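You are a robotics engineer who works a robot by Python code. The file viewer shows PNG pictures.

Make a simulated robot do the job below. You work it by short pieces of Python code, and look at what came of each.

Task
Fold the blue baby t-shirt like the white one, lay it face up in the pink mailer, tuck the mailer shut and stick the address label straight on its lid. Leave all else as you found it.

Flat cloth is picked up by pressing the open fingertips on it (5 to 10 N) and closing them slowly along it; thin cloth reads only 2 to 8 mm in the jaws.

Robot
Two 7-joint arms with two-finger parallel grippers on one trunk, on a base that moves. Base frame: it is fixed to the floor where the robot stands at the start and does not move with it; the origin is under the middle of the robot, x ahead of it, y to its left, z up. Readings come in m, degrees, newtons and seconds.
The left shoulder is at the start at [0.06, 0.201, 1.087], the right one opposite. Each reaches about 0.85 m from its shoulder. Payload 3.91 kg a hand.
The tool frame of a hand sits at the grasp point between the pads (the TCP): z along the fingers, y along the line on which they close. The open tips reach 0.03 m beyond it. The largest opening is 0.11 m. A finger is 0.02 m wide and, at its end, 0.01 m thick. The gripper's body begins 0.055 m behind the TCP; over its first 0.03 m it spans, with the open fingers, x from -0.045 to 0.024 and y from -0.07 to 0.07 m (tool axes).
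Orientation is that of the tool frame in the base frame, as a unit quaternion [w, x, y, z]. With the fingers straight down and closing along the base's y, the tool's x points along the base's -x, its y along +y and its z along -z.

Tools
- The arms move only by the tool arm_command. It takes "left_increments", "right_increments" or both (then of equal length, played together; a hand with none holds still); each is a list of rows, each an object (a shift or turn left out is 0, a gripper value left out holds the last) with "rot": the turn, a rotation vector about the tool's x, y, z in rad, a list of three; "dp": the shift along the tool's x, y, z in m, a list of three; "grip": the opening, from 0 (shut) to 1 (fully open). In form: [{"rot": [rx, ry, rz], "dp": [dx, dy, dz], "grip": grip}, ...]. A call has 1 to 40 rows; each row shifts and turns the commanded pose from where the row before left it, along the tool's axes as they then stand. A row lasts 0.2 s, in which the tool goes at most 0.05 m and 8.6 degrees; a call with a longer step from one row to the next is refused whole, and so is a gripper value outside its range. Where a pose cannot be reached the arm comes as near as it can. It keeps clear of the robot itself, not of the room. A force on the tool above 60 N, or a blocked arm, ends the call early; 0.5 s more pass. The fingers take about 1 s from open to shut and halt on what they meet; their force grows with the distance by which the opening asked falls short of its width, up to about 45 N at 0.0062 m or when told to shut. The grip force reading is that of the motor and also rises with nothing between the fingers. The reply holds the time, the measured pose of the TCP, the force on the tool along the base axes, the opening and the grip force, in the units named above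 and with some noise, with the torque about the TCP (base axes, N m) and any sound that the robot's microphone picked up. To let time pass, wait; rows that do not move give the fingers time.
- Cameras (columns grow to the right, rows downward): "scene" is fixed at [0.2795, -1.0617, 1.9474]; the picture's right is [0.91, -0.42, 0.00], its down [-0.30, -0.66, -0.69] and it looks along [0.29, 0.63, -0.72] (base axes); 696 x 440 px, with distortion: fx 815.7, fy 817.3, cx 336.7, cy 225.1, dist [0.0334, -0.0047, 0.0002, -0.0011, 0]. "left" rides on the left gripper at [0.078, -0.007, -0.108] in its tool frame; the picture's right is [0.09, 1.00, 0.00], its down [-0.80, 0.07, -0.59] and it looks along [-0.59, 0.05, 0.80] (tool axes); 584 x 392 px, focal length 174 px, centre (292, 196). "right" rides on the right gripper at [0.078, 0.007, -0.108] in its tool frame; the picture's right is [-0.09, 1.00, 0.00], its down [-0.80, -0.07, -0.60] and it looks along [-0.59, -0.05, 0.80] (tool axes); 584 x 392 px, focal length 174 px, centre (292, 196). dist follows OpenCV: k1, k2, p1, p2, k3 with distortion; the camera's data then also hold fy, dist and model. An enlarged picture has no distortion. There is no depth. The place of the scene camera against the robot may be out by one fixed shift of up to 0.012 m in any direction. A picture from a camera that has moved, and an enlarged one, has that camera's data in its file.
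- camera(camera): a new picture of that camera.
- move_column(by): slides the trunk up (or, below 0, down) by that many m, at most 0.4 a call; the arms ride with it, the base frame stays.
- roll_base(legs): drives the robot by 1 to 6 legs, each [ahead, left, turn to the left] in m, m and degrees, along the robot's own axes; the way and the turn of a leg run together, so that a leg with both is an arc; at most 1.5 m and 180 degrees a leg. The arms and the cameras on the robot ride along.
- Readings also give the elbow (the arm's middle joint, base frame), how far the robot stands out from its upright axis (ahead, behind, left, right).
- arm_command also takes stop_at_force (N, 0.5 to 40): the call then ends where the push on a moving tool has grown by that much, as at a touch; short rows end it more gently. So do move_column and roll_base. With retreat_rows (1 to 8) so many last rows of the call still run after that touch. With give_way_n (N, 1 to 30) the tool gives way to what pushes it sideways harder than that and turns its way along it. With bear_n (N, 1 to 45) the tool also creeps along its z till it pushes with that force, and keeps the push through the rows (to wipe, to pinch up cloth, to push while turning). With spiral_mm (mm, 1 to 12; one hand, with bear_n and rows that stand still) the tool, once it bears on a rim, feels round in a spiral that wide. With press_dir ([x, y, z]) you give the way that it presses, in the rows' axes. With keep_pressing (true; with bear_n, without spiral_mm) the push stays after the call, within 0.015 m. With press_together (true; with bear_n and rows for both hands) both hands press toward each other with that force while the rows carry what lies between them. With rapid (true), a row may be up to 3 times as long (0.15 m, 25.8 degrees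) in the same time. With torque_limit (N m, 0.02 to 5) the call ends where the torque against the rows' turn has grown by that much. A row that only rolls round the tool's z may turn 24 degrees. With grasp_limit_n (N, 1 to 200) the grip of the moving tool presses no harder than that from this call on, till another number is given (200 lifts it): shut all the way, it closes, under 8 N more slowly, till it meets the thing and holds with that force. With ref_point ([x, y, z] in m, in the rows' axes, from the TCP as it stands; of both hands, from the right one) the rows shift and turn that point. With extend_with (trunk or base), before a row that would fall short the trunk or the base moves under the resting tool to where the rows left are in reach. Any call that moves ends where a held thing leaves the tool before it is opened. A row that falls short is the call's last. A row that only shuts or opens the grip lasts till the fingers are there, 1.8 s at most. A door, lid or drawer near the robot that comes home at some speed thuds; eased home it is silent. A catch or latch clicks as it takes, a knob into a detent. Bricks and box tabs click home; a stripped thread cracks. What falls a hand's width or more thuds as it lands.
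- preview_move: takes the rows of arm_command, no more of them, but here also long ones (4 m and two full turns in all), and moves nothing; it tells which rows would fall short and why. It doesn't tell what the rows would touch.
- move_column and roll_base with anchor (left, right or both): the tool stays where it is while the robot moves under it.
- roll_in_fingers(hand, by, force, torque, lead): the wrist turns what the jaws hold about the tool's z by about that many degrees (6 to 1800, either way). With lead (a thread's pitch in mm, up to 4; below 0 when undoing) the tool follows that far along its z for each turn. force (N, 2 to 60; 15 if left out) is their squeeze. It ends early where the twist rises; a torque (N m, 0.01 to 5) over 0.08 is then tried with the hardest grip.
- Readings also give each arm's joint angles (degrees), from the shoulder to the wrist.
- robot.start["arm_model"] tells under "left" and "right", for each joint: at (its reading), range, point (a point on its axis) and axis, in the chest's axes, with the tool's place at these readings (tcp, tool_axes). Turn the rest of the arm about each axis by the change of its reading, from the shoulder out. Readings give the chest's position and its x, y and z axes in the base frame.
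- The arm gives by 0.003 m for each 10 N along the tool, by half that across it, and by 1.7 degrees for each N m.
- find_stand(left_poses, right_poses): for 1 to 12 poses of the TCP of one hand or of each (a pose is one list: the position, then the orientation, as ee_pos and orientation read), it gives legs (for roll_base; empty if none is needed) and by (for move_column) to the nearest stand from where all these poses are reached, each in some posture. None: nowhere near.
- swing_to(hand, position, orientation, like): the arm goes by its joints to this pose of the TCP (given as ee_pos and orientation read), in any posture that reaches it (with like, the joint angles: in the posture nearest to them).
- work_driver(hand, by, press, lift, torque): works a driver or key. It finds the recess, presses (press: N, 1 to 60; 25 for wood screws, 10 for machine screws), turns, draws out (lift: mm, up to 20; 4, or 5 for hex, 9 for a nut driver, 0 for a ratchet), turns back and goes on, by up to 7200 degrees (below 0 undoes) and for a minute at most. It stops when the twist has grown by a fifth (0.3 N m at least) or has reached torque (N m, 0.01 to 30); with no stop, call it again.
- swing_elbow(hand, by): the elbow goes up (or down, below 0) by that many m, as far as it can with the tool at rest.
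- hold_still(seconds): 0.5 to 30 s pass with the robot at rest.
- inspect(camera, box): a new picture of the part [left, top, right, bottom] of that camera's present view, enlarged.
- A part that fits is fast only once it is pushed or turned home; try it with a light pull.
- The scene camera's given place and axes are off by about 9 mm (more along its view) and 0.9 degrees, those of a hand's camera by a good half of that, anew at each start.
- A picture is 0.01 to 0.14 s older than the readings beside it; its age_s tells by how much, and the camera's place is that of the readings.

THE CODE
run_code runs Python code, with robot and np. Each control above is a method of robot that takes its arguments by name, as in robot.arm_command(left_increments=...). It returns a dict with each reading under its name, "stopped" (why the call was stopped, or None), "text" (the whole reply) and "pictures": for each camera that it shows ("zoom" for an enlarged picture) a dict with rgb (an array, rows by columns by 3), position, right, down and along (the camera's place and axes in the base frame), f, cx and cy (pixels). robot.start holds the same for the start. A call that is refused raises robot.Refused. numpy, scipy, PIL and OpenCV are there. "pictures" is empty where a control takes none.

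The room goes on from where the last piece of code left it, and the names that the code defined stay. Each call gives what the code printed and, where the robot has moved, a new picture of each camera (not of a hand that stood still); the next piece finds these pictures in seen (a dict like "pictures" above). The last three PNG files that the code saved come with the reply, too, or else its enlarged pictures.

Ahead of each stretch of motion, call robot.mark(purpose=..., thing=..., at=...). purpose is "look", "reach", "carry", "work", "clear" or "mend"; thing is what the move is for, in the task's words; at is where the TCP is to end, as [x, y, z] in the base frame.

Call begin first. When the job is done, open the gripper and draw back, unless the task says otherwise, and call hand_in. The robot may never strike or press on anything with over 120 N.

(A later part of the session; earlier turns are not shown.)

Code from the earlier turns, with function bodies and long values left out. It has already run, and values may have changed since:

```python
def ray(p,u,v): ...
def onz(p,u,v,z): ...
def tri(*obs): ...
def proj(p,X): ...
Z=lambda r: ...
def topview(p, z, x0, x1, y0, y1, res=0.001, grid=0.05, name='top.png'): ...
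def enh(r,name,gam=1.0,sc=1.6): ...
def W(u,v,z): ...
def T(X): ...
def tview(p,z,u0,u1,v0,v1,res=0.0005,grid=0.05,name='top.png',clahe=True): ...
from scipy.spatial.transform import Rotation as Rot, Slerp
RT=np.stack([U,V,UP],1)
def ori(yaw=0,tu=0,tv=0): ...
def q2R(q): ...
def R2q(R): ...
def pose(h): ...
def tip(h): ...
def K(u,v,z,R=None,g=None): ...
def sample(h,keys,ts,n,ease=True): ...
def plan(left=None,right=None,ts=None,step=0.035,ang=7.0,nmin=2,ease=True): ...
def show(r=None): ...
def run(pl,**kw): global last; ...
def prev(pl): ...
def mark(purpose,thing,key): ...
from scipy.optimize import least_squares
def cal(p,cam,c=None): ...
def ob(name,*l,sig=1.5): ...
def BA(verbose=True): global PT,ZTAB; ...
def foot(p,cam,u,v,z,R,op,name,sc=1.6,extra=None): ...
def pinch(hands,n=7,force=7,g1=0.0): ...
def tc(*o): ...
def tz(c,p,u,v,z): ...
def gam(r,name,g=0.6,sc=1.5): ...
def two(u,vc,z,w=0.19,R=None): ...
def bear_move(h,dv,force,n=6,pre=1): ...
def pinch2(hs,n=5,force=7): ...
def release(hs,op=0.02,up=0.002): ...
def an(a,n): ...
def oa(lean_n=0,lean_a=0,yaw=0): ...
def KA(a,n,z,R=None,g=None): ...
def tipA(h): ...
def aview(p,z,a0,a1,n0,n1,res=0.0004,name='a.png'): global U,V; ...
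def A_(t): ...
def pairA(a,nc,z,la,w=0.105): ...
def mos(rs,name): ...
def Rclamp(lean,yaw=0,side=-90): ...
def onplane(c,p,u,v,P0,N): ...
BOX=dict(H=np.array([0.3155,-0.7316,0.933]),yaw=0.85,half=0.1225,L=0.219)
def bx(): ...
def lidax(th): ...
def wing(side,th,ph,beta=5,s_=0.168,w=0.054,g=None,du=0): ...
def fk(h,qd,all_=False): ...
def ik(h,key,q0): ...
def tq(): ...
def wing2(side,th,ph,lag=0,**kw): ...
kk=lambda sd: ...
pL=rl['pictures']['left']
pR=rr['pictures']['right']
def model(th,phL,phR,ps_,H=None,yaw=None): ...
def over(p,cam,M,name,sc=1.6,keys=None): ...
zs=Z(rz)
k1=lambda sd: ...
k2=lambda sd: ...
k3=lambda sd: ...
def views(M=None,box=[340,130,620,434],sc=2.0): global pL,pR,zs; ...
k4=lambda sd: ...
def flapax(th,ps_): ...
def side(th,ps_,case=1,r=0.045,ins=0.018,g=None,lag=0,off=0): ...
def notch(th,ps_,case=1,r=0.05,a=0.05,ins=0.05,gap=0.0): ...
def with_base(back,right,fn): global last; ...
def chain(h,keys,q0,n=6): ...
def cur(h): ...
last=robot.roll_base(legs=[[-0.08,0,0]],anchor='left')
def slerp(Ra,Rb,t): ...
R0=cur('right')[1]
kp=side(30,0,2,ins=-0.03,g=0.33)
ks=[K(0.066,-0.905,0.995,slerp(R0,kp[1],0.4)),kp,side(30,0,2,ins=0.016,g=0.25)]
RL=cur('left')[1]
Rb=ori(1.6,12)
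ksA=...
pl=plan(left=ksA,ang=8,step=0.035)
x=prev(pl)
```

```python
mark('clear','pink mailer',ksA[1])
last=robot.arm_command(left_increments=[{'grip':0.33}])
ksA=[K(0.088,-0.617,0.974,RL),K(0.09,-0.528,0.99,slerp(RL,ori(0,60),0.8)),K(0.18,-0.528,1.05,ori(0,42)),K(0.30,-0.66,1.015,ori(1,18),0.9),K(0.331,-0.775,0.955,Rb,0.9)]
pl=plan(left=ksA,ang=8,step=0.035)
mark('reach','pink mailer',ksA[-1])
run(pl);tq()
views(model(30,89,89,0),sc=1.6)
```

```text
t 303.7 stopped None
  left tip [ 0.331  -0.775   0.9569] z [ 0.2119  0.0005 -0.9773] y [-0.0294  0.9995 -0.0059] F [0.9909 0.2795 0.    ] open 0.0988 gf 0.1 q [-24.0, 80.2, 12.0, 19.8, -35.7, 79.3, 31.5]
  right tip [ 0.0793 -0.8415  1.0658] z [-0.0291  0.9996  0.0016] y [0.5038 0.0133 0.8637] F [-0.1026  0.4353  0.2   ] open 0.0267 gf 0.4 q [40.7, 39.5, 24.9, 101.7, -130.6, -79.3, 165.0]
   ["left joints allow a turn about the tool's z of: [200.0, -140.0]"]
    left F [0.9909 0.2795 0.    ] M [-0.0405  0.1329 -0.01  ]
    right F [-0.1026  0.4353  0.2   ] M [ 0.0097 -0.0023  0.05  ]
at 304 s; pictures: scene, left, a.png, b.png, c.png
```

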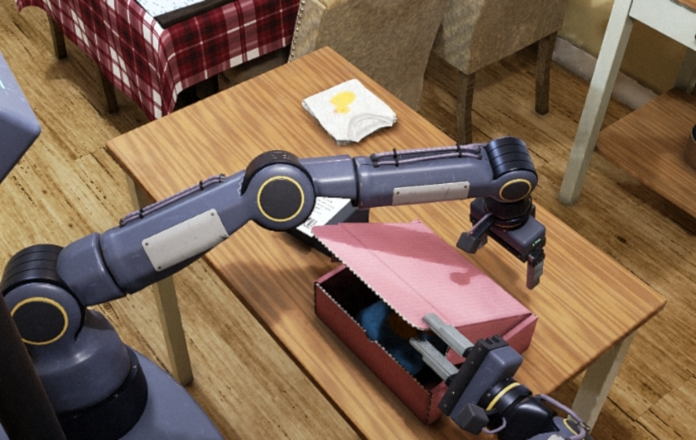

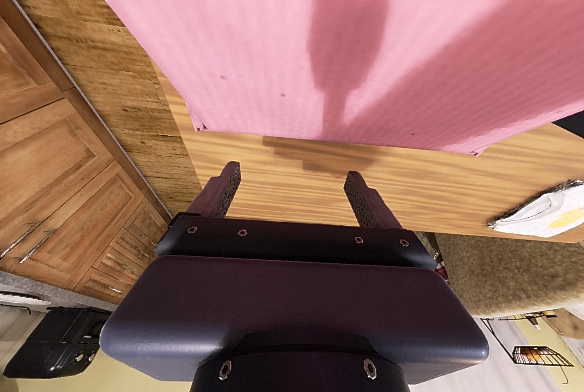

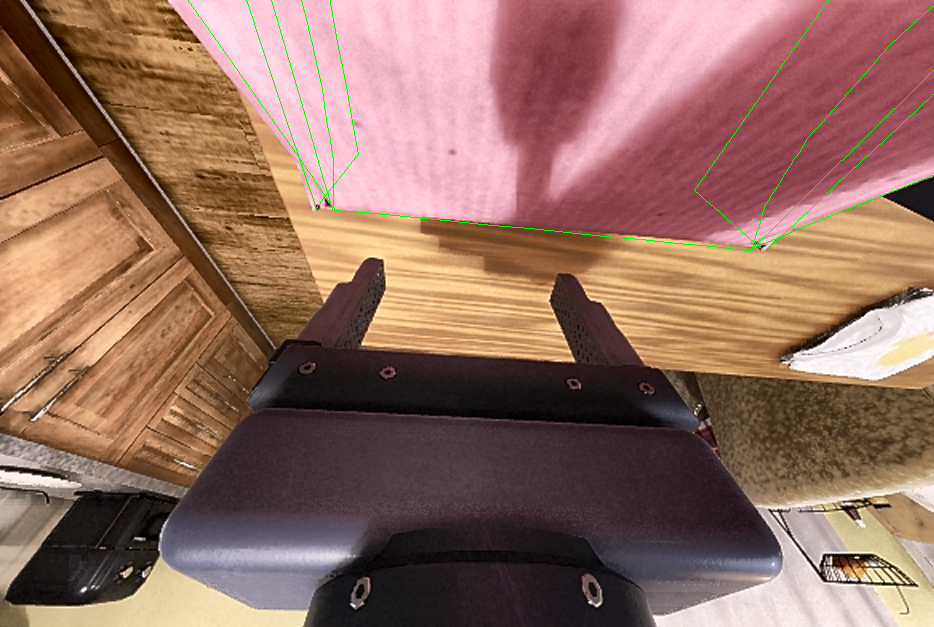

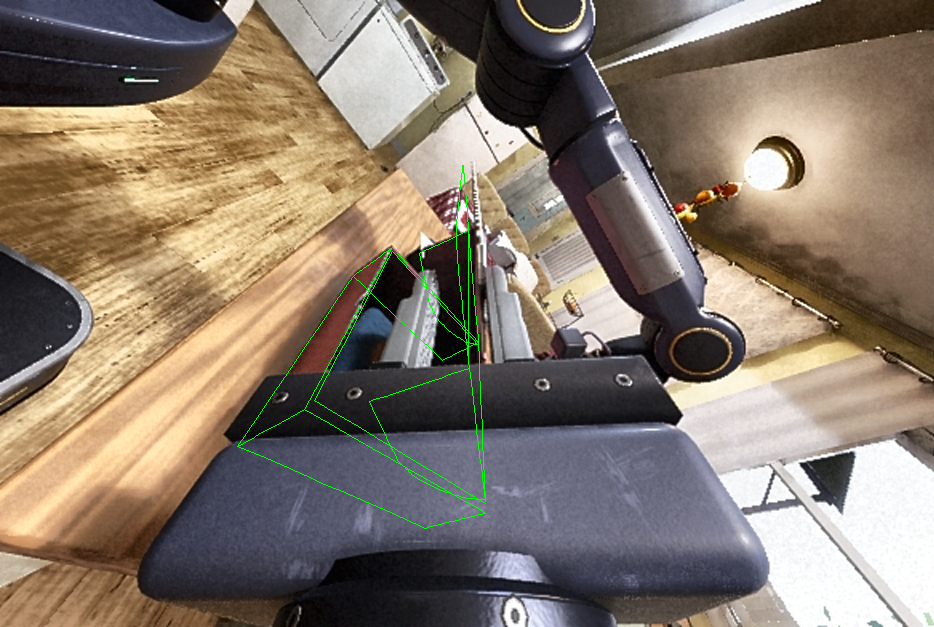

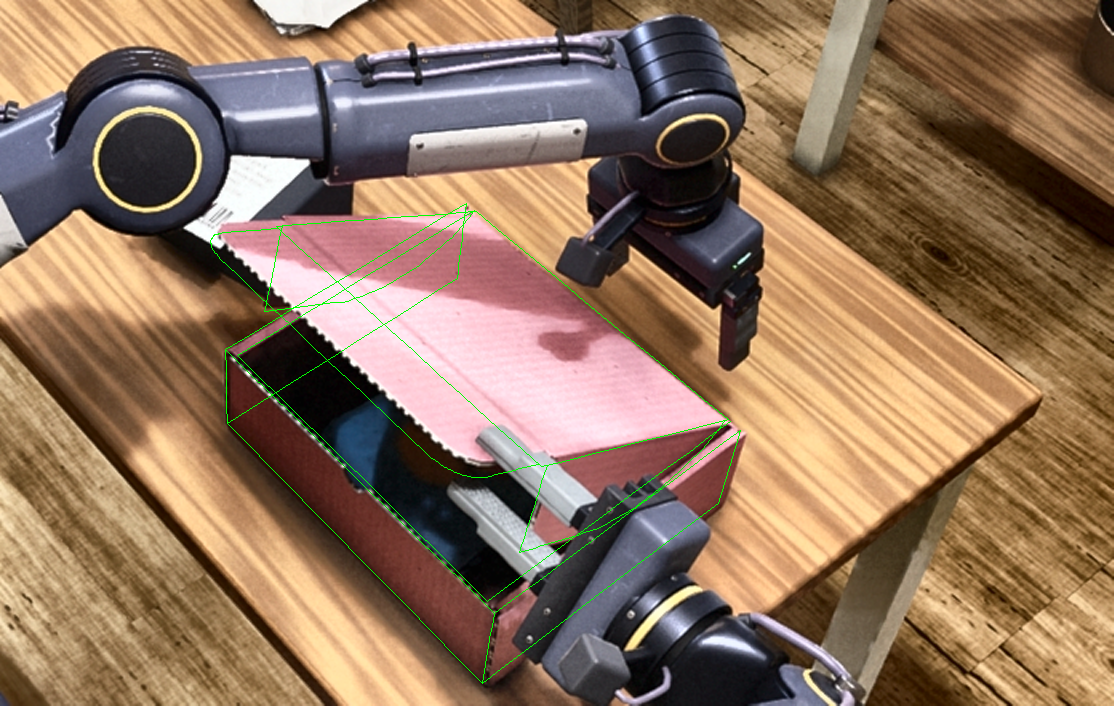

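```python
RF=0.040;INS=0.022
def push(th,ps_,al,g,R=None,rc=RF-0.01,ins=INS,extra=0.0):
    C,ef,nf,bv=flapax(th,ps_);a=np.radians(al)
    if R is None:
        z=np.cos(a)*bv+np.sin(a)*nf;y=-np.cos(a)*nf+np.sin(a)*bv;Rt=np.stack([np.cross(y,z),y,z],1)
    else: Rt=RT.T@R
    Pc=C+rc*ef+nf*(extra-0.0015)+bv*(-0.12+ins)
    return K(*(Pc+0.01*Rt[:,0]-Rt[:,1]*g/2),RT@Rt,g/0.11)
kA=[K(0.326,-0.775,0.938,Rb),K(0.3215,-0.775,0.920,Rb)]
kB=[side(30,0,2,r=0.042,ins=0.020,g=0.2),side(30,0,2,r=RF,ins=INS,g=0.1)]
pl=plan(left=kA,right=kB,step=0.012,nmin=4)
pl['left_increments']+=[{},{}];pl['right_increments']+=[{'grip':0.018},{}]
mark('reach','pink mailer',kB[-1])
run(pl,grasp_limit_n=20);tq()
kB=[side(30-2*p_/68,p_,2,r=RF,ins=INS,lag=min(3,p_/10)) for p_ in (12,24,36,48,58,68)]
pl=plan(right=kB,ang=6,step=0.02)
mark('work','pink mailer',kB[-1])
run(pl);tq()
views(model(28,89,89,68),sc=1.6)
```

```text
t 306.2 stopped None
  left tip [ 0.3204 -0.7742  0.9197] z [ 0.2059 -0.0011 -0.9786] y [-0.0273  0.9996 -0.0069] F [0.9166 0.3999 0.    ] open 0.0988 gf 0.2 q [-22.4, 78.3, 11.2, 30.6, -35.9, 71.7, 35.1]
  right tip [ 0.0826 -0.836   1.064 ] z [-0.027   0.9996 -0.003 ] y [0.4964 0.016  0.8679] F [-0.9785  0.6423  0.8   ] open 0.0021 gf 19.0 q [39.9, 40.0, 24.9, 101.5, -130.4, -78.4, 164.6]
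   ["left joints allow a turn about the tool's z of: [210.0, -140.0]", "right joints allow a turn about the tool's z of: [10.0, -360.0]"]
    left F [0.9166 0.3999 0.    ] M [-0.0451  0.1134 -0.02  ]
    right F [-0.9785  0.6423  0.8   ] M [-0.0384 -0.032   0.02  ]
t 309.8 stopped None
  left tip [ 0.3207 -0.7744  0.9197] z [ 0.2059 -0.0011 -0.9786] y [-0.0273  0.9996 -0.0069] F [ 2.0101  0.2441 -0.3   ] open 0.0988 gf 0.1 q [-22.4, 78.3, 11.2, 30.7, -35.9, 71.6, 35.2]
  right tip [ 0.0835 -0.8356  1.0107] z [-0.0309  0.9995  0.0023] y [-0.6779 -0.0226  0.7348] F [-1.5801  0.2708 -0.2   ] open 0.0022 gf 19.0 q [50.0, 52.2, 36.8, 99.7, -142.1, -70.4, 93.9]
   ["right joints allow a turn about the tool's z of: [90.0, -280.0]"]
    left F [ 2.0101  0.2441 -0.3   ] M [-0.0257  0.1088  0.04  ]
    right F [-1.5801  0.2708 -0.2   ] M [0.0672 0.241  0.02  ]
at 310 s; pictures: scene, right, left, a.png, b.png, c.png
```

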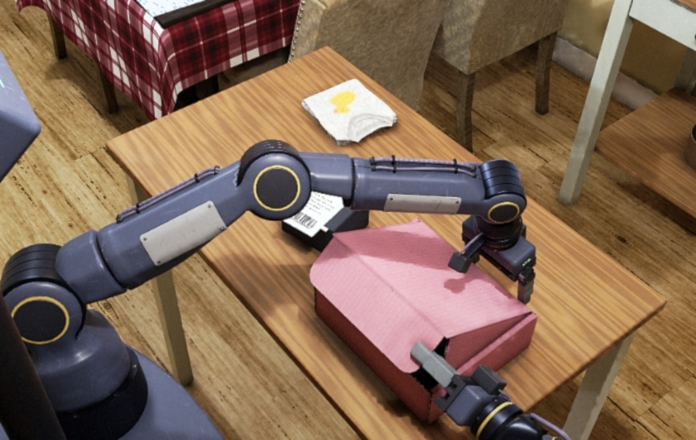

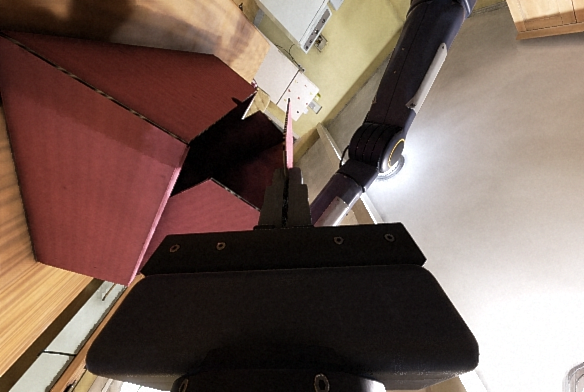

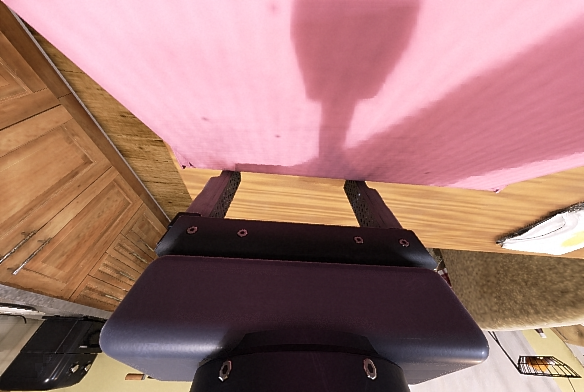

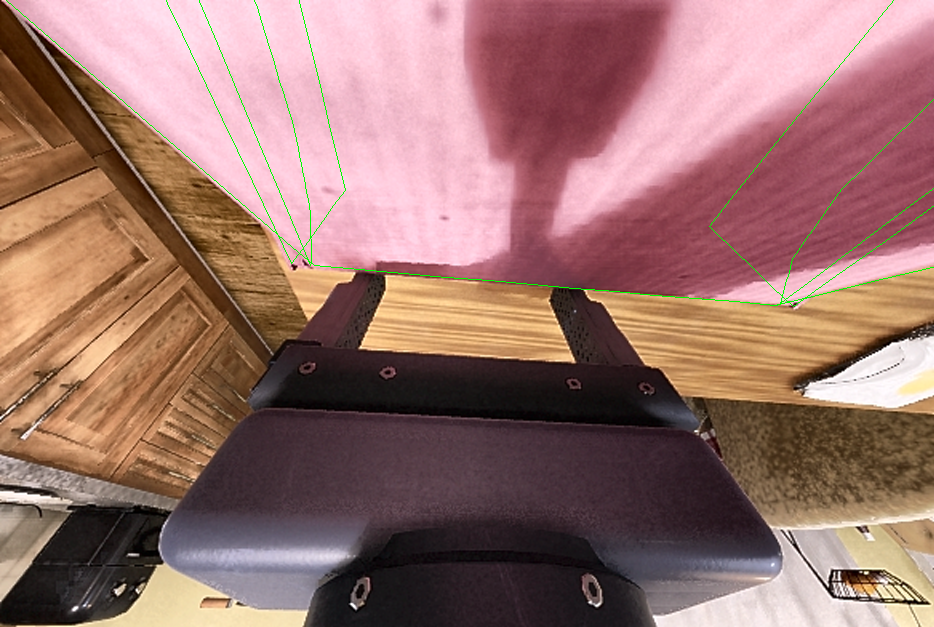

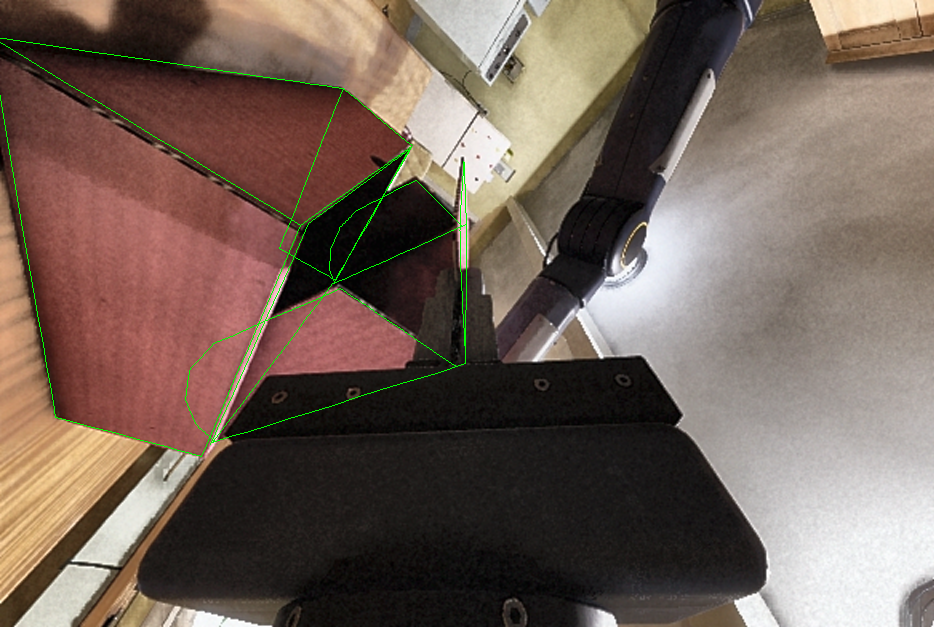

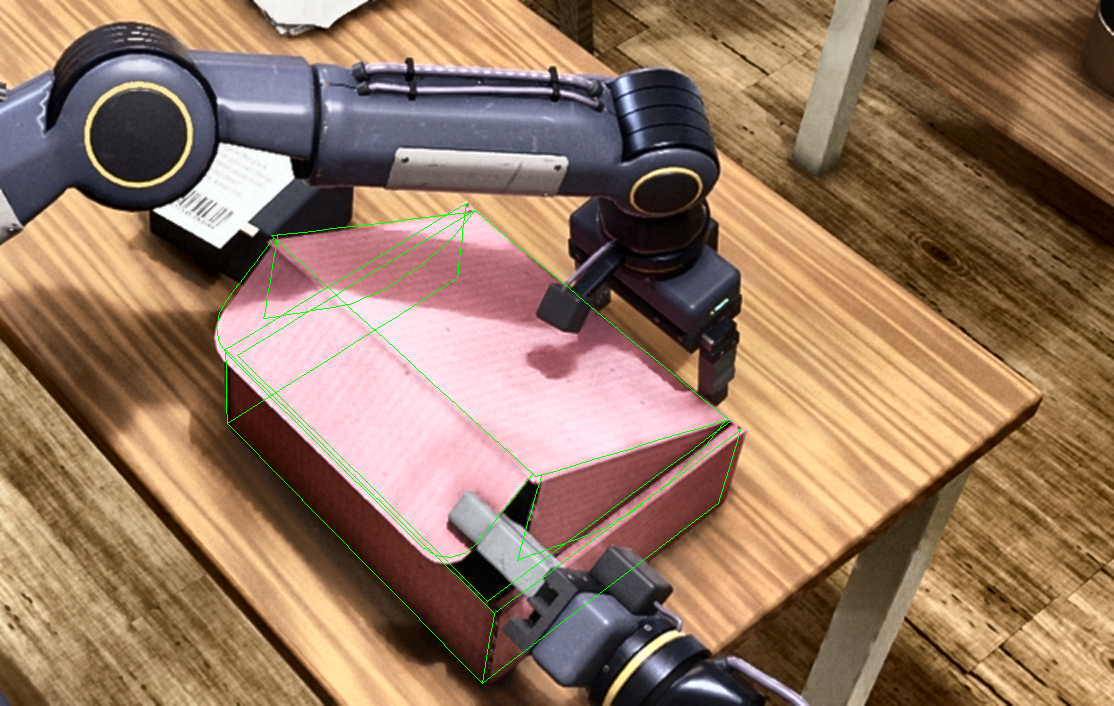

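```python
def Rpush(az,pitch):
    a=np.radians(az+BOX['yaw']);b=np.radians(pitch)   # az measured from +u towards +v
    z=np.array([np.cos(a)*np.cos(b),np.sin(a)*np.cos(b),-np.sin(b)]);y=np.array([-np.sin(a),np.cos(a),0])
    return RT@np.stack([np.cross(y,z),y,z],1)
def fingerpts(k,sg):
    p,R,g=k;g*=0.11;P=[]
    for zz in np.arange(0,0.08,0.002):
        t=0.010 if zz<0.018 else 0.015
        for xx in (-0.01,0,0.01):
            for yy in np.linspace(0,t,4): P.append(p-zz*R[:,2]+xx*R[:,0]+sg*(g/2+yy)*R[:,1])
    return np.array([T(x) for x in P])
from scipy.spatial import cKDTree
from matplotlib.path import Path as _P
def clear_(k,th,ps_):
    es,en,bv=lidax(th);C,ef,nf,_=flapax(th,ps_);H=BOX['H'];bu,_,bz=bx()
    a,b=np.meshgrid(np.arange(0,.22,.001),np.arange(0,.075,.001));pts=np.c_[a.ravel(),b.ravel()]
    ins_=pts[(pts[:,0]<=0.213-0.37*pts[:,1])&(pts[:,1]<=0.073)&(pts[:,0]>0.1)]
    wingp=H-bv*0.1235+ins_[:,:1]*es+ins_[:,1:]*en
    a,b=np.meshgrid(np.arange(0,.077,.001),np.arange(-.12,-.05,.001));flp=C+a.reshape(-1,1)*ef+b.reshape(-1,1)*bv
    a,b=np.meshgrid(np.arange(0.1,.2245,.001),np.arange(-.1335,-.124,.001));wl=H-a.reshape(-1,1)*bu+b.reshape(-1,1)*bv
    a,b=np.meshgrid(np.arange(0.221,.2245,.001),np.arange(-.1335,-.05,.001));wl=np.r_[wl,H-a.reshape(-1,1)*bu+b.reshape(-1,1)*bv]
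    fi=fingerpts(k,-1);fo=fingerpts(k,1)
    d=lambda A,B:round(1000*cKDTree(B).query(A)[0].min(),1)
    return dict(in_wing=d(fi,wingp),in_flap=d(fi,flp),in_wall=d(fi,wl),out_wall=d(fo,wl),camz=round(T(k[0]-0.138*k[1][:,2]+0.078*k[1][:,0])[2],3))
Rf=Rpush(45,15)
R45=push(27,75,45,0.05)[1]
seq=[(28,70,8,0.013,None),(28,71,20,0.020,None),(27.5,72,35,0.026,None),(27,73,45,0.034,None),(27,75,45,0.05,None),(25.5,86,45,0.052,slerp(R45,Rf,0.45)),(24,97,45,0.052,slerp(R45,Rf,0.8)),(23,106,45,0.052,Rf),(19,106,45,0.052,Rf),(15,105,45,0.052,Rf)]
kB=[push(*s_) for s_ in seq]
for s_,k in zip(seq,kB): print(s_[:4],T(k[0]),clear_(k,*s_[:2]))
pl=plan(right=kB,ang=6,step=0.015);prev(pl)
for o in chain('right',kB,last['right_joint angles']): print('   ',*o)
```

```text
Traceback (most recent call last):
  File "code110", line 13, in <module>
    from matplotlib.path import Path as _P
ModuleNotFoundError: No module named 'matplotlib'
at 310 s; pictures: none, as the robot has not moved
```

```python
def clear_(k,th,ps_):
    es,en,bv=lidax(th);C,ef,nf,_=flapax(th,ps_);H=BOX['H'];bu,_,bz=bx()
    a,b=np.meshgrid(np.arange(0,.22,.001),np.arange(0,.075,.001));pts=np.c_[a.ravel(),b.ravel()]
    ins_=pts[(pts[:,0]<=0.213-0.37*pts[:,1])&(pts[:,1]<=0.073)&(pts[:,0]>0.1)]
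    wingp=H-bv*0.1235+ins_[:,:1]*es+ins_[:,1:]*en
    a,b=np.meshgrid(np.arange(0,.077,.001),np.arange(-.12,-.05,.001));flp=C+a.reshape(-1,1)*ef+b.reshape(-1,1)*bv
    a,b=np.meshgrid(np.arange(0.1,.2245,.001),np.arange(-.1335,-.124,.001));wl=H-a.reshape(-1,1)*bu+b.reshape(-1,1)*bv
    a,b=np.meshgrid(np.arange(0.221,.2245,.001),np.arange(-.1335,-.05,.001));wl=np.r_[wl,H-a.reshape(-1,1)*bu+b.reshape(-1,1)*bv]
    fi=fingerpts(k,-1);fo=fingerpts(k,1)
    d=lambda A,B:round(1000*float(cKDTree(B).query(A)[0].min()),1)
    return dict(in_wing=d(fi,wingp),in_flap=d(fi,flp),in_wall=d(fi,wl),out_wall=d(fo,wl),camz=round(float(T(k[0]-0.138*k[1][:,2]+0.078*k[1][:,0])[2]),3))
Rf=Rpush(45,15)
R45=push(27,75,45,0.05)[1]
seq=[(28,70,8,0.013,None),(28,71,20,0.020,None),(27.5,72,35,0.026,None),(27,73,45,0.034,None),(27,75,45,0.05,None),(25.5,86,45,0.052,slerp(R45,Rf,0.45)),(24,97,45,0.052,slerp(R45,Rf,0.8)),(23,106,45,0.052,Rf),(19,106,45,0.052,Rf),(15,105,45,0.052,Rf)]
kB=[push(*s_) for s_ in seq]
for s_,k in zip(seq,kB): print(s_[:4],T(k[0]),clear_(k,*s_[:2]))
pl=plan(right=kB,ang=6,step=0.015);prev(pl)
for o in chain('right',kB,last['right_joint angles']): print('   ',*o)
```

```text
(28, 70, 8, 0.013) [ 0.0876 -0.8365  1.0064] {'in_wing': 7.5, 'in_flap': 8.5, 'in_wall': 51.9, 'out_wall': 70.9, 'camz': 0.968}
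(28, 71, 20, 0.02) [ 0.0902 -0.8389  1.0038] {'in_wing': 6.2, 'in_flap': 11.1, 'in_wall': 50.1, 'out_wall': 70.2, 'camz': 0.985}
(27.5, 72, 35, 0.026) [ 0.0912 -0.843   1.0006] {'in_wing': 4.4, 'in_flap': 12.2, 'in_wall': 46.5, 'out_wall': 67.5, 'camz': 1.002}
(27, 73, 45, 0.034) [ 0.0923 -0.8475  0.9973] {'in_wing': 4.0, 'in_flap': 17.4, 'in_wall': 42.9, 'out_wall': 64.9, 'camz': 1.009}
(27, 75, 45, 0.05) [ 0.0979 -0.853   0.9929] {'in_wing': 9.9, 'in_flap': 33.4, 'in_wall': 35.6, 'out_wall': 63.5, 'camz': 1.0}
(25.5, 86, 45, 0.052) [ 0.1061 -0.8546  0.987 ] {'in_wing': 11.9, 'in_flap': 34.9, 'in_wall': 36.0, 'out_wall': 51.3, 'camz': 0.972}
(24, 97, 45, 0.052) [ 0.1127 -0.855   0.9827] {'in_wing': 11.7, 'in_flap': 34.7, 'in_wall': 36.9, 'out_wall': 42.2, 'camz': 0.952}
(23, 106, 45, 0.052) [ 0.1177 -0.855   0.9803] {'in_wing': 11.3, 'in_flap': 34.9, 'in_wall': 37.0, 'out_wall': 36.8, 'camz': 0.941}
(19, 106, 45, 0.052) [ 0.1143 -0.8551  0.9658] {'in_wing': 11.3, 'in_flap': 35.2, 'in_wall': 22.6, 'out_wall': 22.1, 'camz': 0.926}
(15, 105, 45, 0.052) [ 0.1114 -0.8552  0.951 ] {'in_wing': 11.3, 'in_flap': 35.4, 'in_wall': 8.9, 'out_wall': 7.4, 'camz': 0.911}
20 rows: every row is in reach
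    [  51.   47.   36.  104. -140.  -63.   94.] 0.0 [-0.14 -1.18  1.24]
    [  52.   40.   38.  112. -136.  -51.   91.] 0.0 [-0.16 -1.17  1.27]
    [  54.   31.   41.  121. -127.  -35.   86.] 0.0 [-0.19 -1.15  1.31]
    [  57.   27.   47.  127. -118.  -23.   79.] 0.0 [-0.21 -1.14  1.33]
    [  59.   29.   48.  127. -117.  -22.   75.] 0.0 [-0.21 -1.15  1.32]
    [  73.   46.   65.  129. -110.   -7.   45.] 0.0 [-0.22 -1.22  1.23]
    [  79.   62.   74.  130. -120.    4.   34.] 0.0 [-0.23 -1.25  1.13]
    [  80.   69.   75.  129. -126.    5.   30.] 0.0 [-0.24 -1.25  1.1 ]
    [  81.   72.   73.  129. -128.    6.   28.] 0.0 [-0.24 -1.25  1.08]
    [  82.   74.   71.  129. -130.    6.   27.] 0.0 [-0.25 -1.25  1.06]
at 310 s; pictures: scene
```

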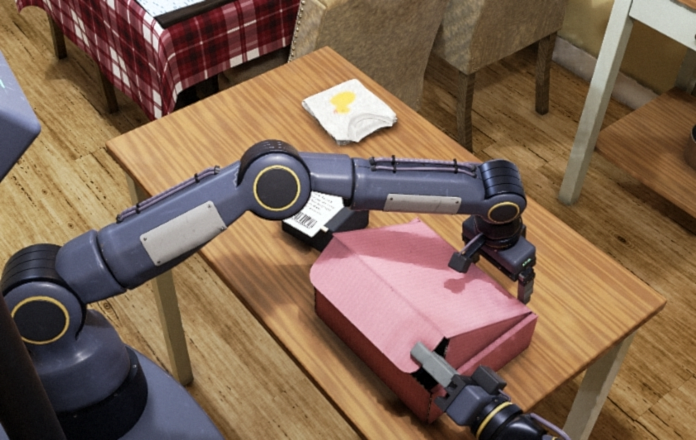

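```python
seq=[(28,70,8,0.012,None),(28,71,20,0.018,None),(27.5,72,35,0.024,None),(27,73,45,0.033,None),(26.5,77,45,0.05,None)]
kB=[push(*s_) for s_ in seq]
mark('work','pink mailer',kB[-1])
last=robot.arm_command(right_increments=[{'grip':0.0075/0.11}])
pl=plan(right=kB,ts=[1.5,3.2,5.2,7,9.5],ang=5,step=0.008)
print([round(r_['grip']*110,1) for r_ in pl['right_increments']])
run(pl);tq()
views(model(26.5,89,89,77),sc=1.6)
```

```text
[9.4, 10.1, 11.0, 12.0, 13.8, 15.8, 17.9, 19.8, 21.7, 23.6, 26.5, 29.6, 32.6, 36.3, 39.8, 43.0, 45.7, 48.1, 50.0]
t 315.0 stopped None
  left tip [ 0.3209 -0.7747  0.9196] z [ 0.2055 -0.0048 -0.9786] y [-0.0289  0.9995 -0.011 ] F [2.7603 0.375  1.3   ] open 0.0988 gf 0.0 q [-22.4, 78.5, 11.3, 30.2, -35.8, 71.8, 35.2]
  right tip [ 0.0994 -0.853   0.9903] z [ 0.5238  0.7239 -0.4491] y [-0.5682  0.6897  0.4489] F [-1.2014  1.0033  1.3   ] open 0.0504 gf 0.8 q [62.2, 31.8, 51.4, 127.4, -113.9, -20.0, 68.2]
   ["right joints allow a turn about the tool's z of: [110.0, -280.0]"]
    left F [2.7603 0.375  1.3   ] M [-0.1104  0.098   0.08  ]
    right F [-1.2014  1.0033  1.3   ] M [ 0.0487 -0.0115  0.05  ]
at 315 s; pictures: scene, right, a.png, b.png, c.png
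```

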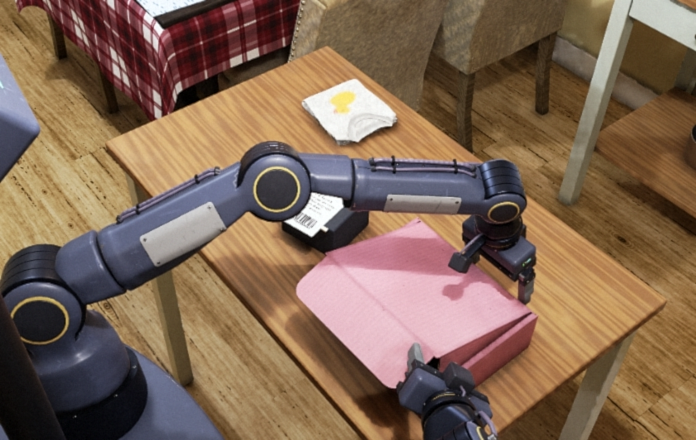

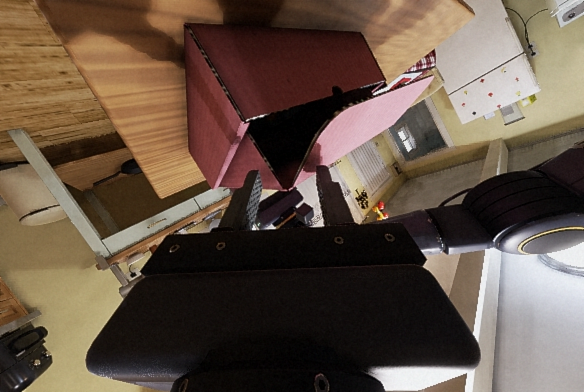

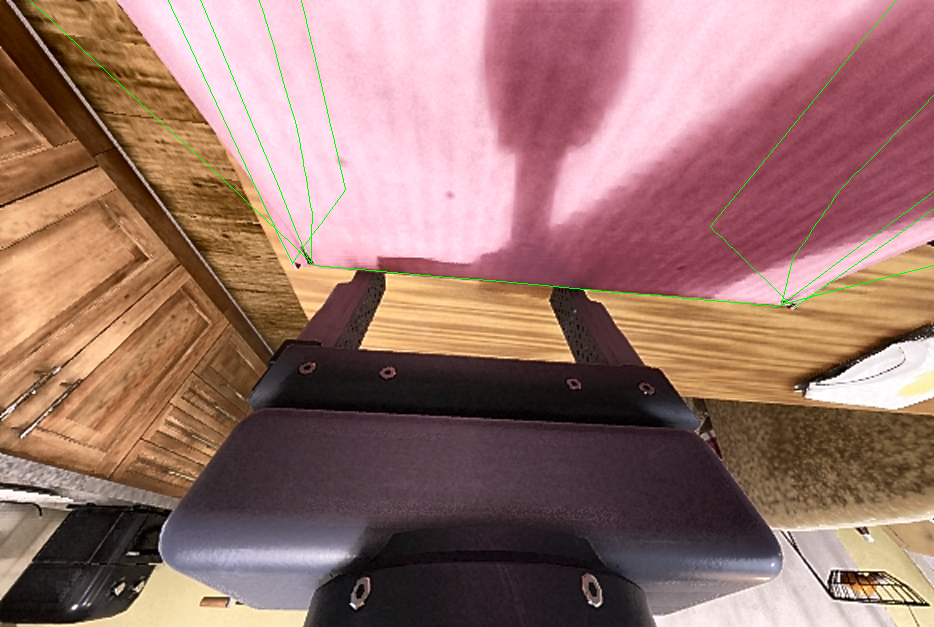

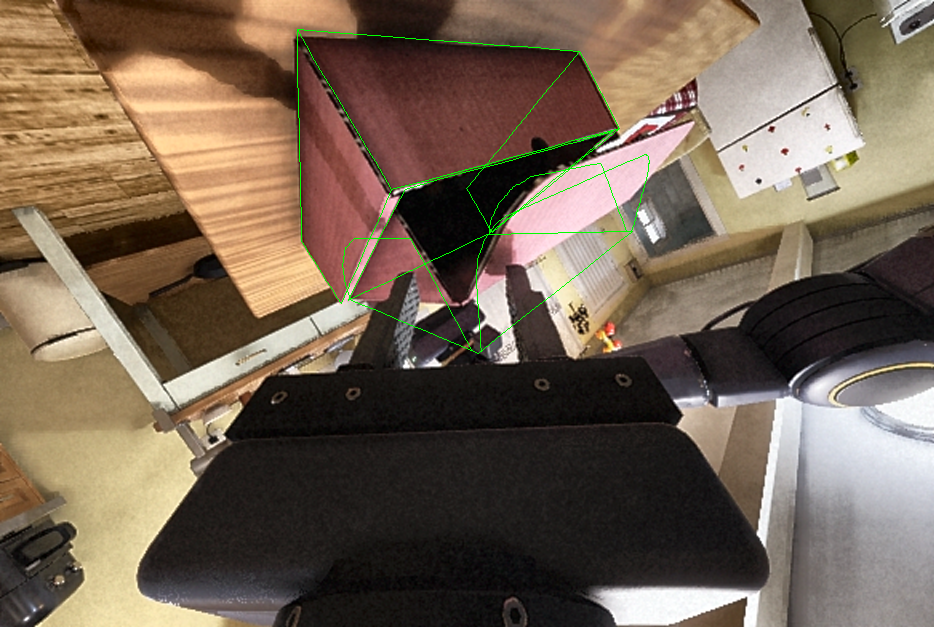

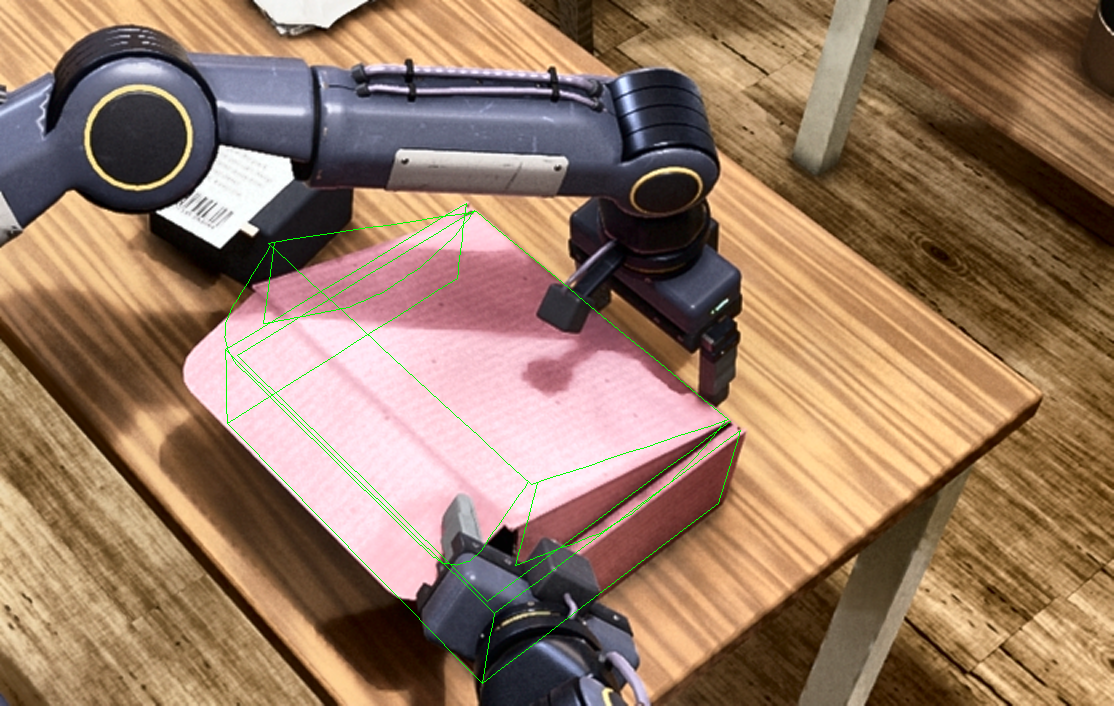

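```python
def fit_state(obs,x0,free):
    """obs: (cam,pic,px,py,fn(params)->table point); params dict"""
    def f(x):
        P=dict(x0);P.update(zip(free,x));old=dict(BOX)
        BOX['H']=np.array([P['hu'],P['hv'],0.934]);BOX['yaw']=P['yaw']
        r=[proj(cal(p,c),W(*fn(P)))[0]-[u,v] for c,p,u,v,fn in obs]
        BOX.clear();BOX.update(old);return np.concatenate(r)
    so=least_squares(f,[x0[k] for k in free],x_scale=[0.001 if k in('hu','hv') else 1 for k in free]);return dict(zip(free,so.x.round(4))),so.fun.round(1)
for th_,p_ in ((15,27),):
    M=model(th_,89,89,p_)
    over(pR,'right',M,'b.png',2.4);over(zs,'scene',M,'c.png',2.0);over(pL,'left',M,'a.png',1.4)
```

```text
at 315 s; pictures: b.png, c.png, a.png
```

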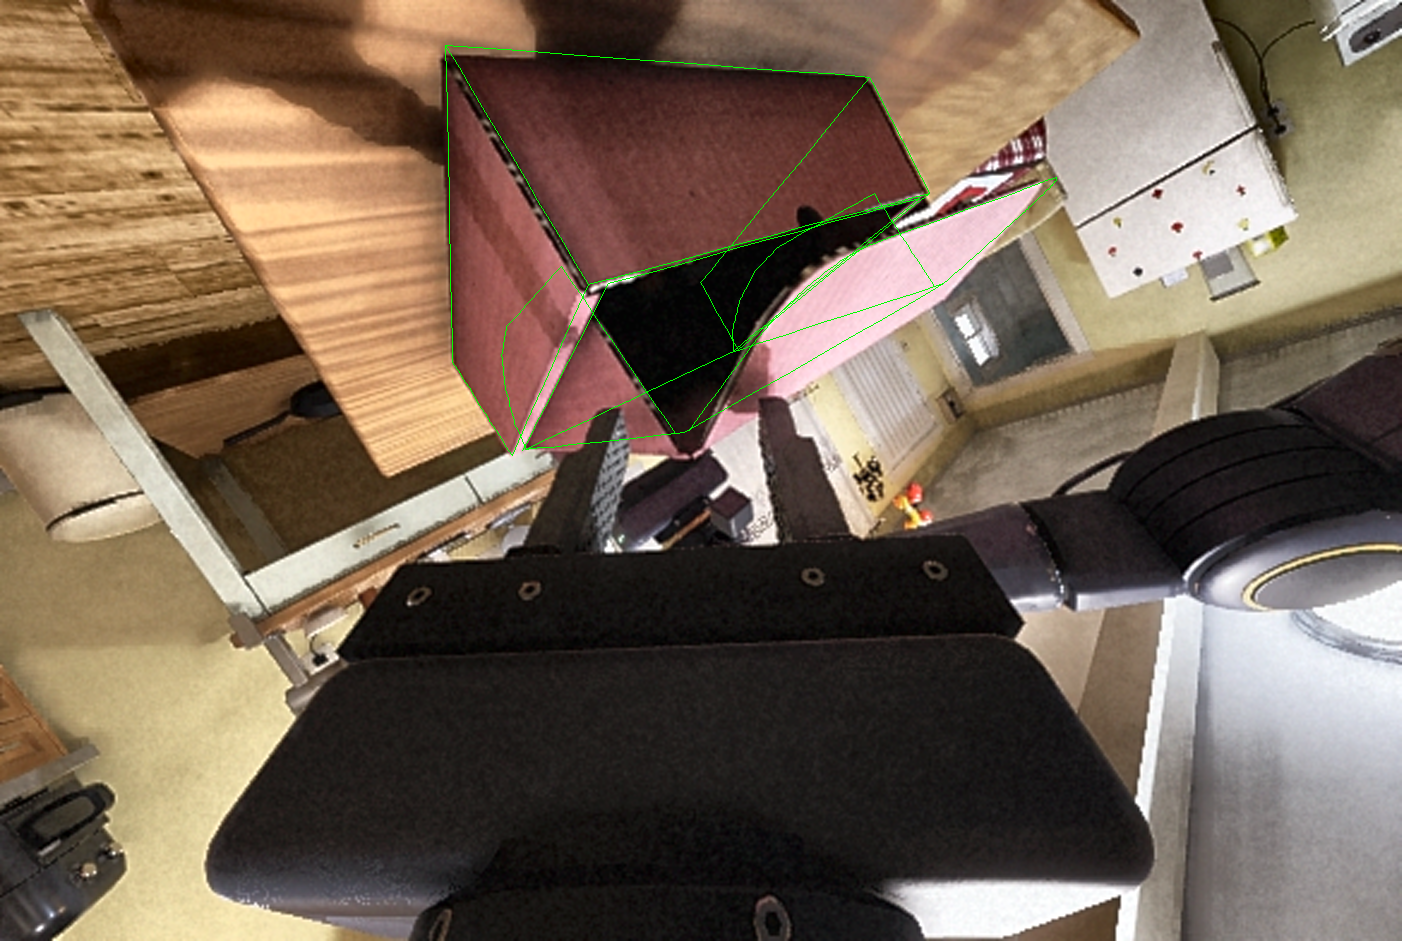

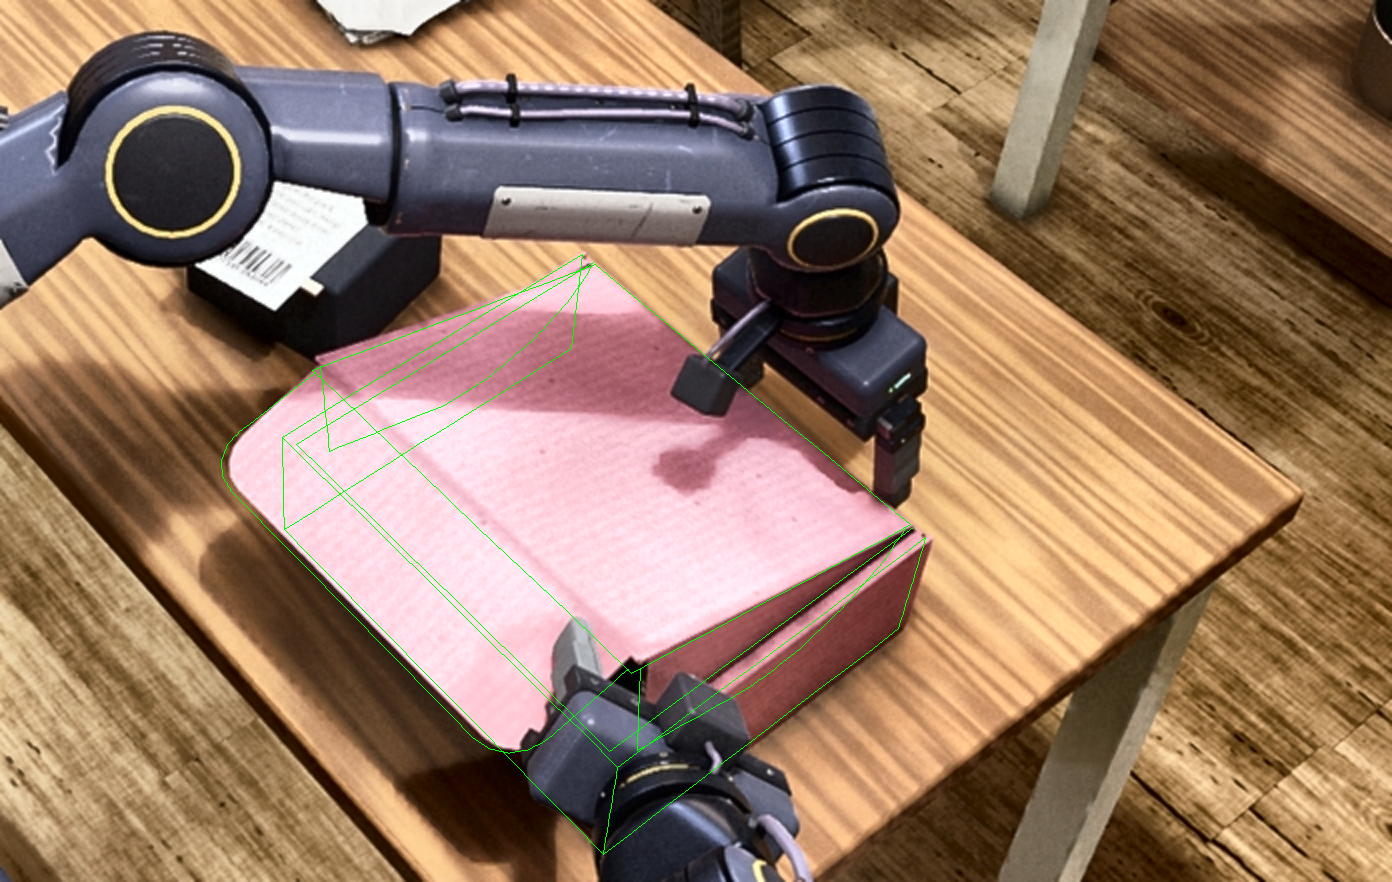

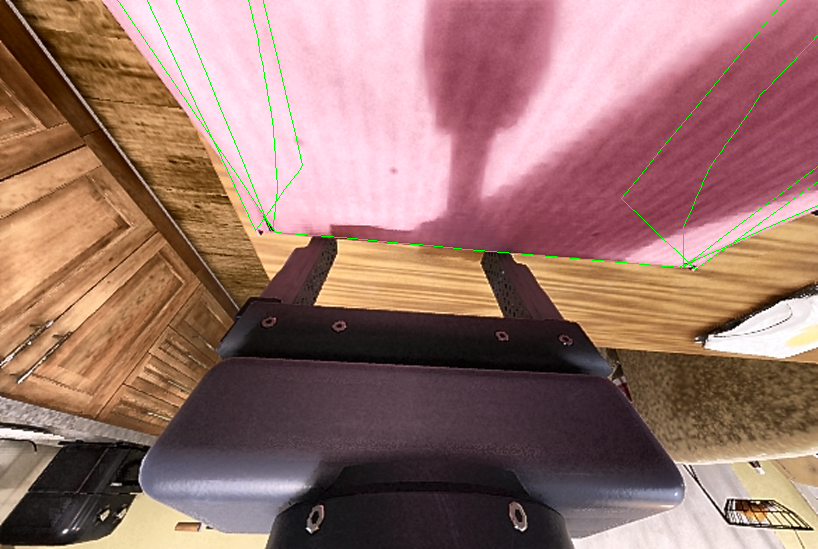

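```python
z1=Z(robot.inspect(camera='right',box=[200,150,380,271]));gam(z1,'a.png',0.55,2.0)
z2=Z(robot.inspect(camera='right',box=[215,90,375,198]));gam(z2,'b.png',0.6,2.0)
z3=Z(robot.inspect(camera='left',box=[180,150,420,311]));gam(z3,'c.png',0.6,2.0)
print(z1['rgb'].shape)
```

```text
(392, 584, 3)
at 315 s; pictures: a.png, b.png, c.png
```

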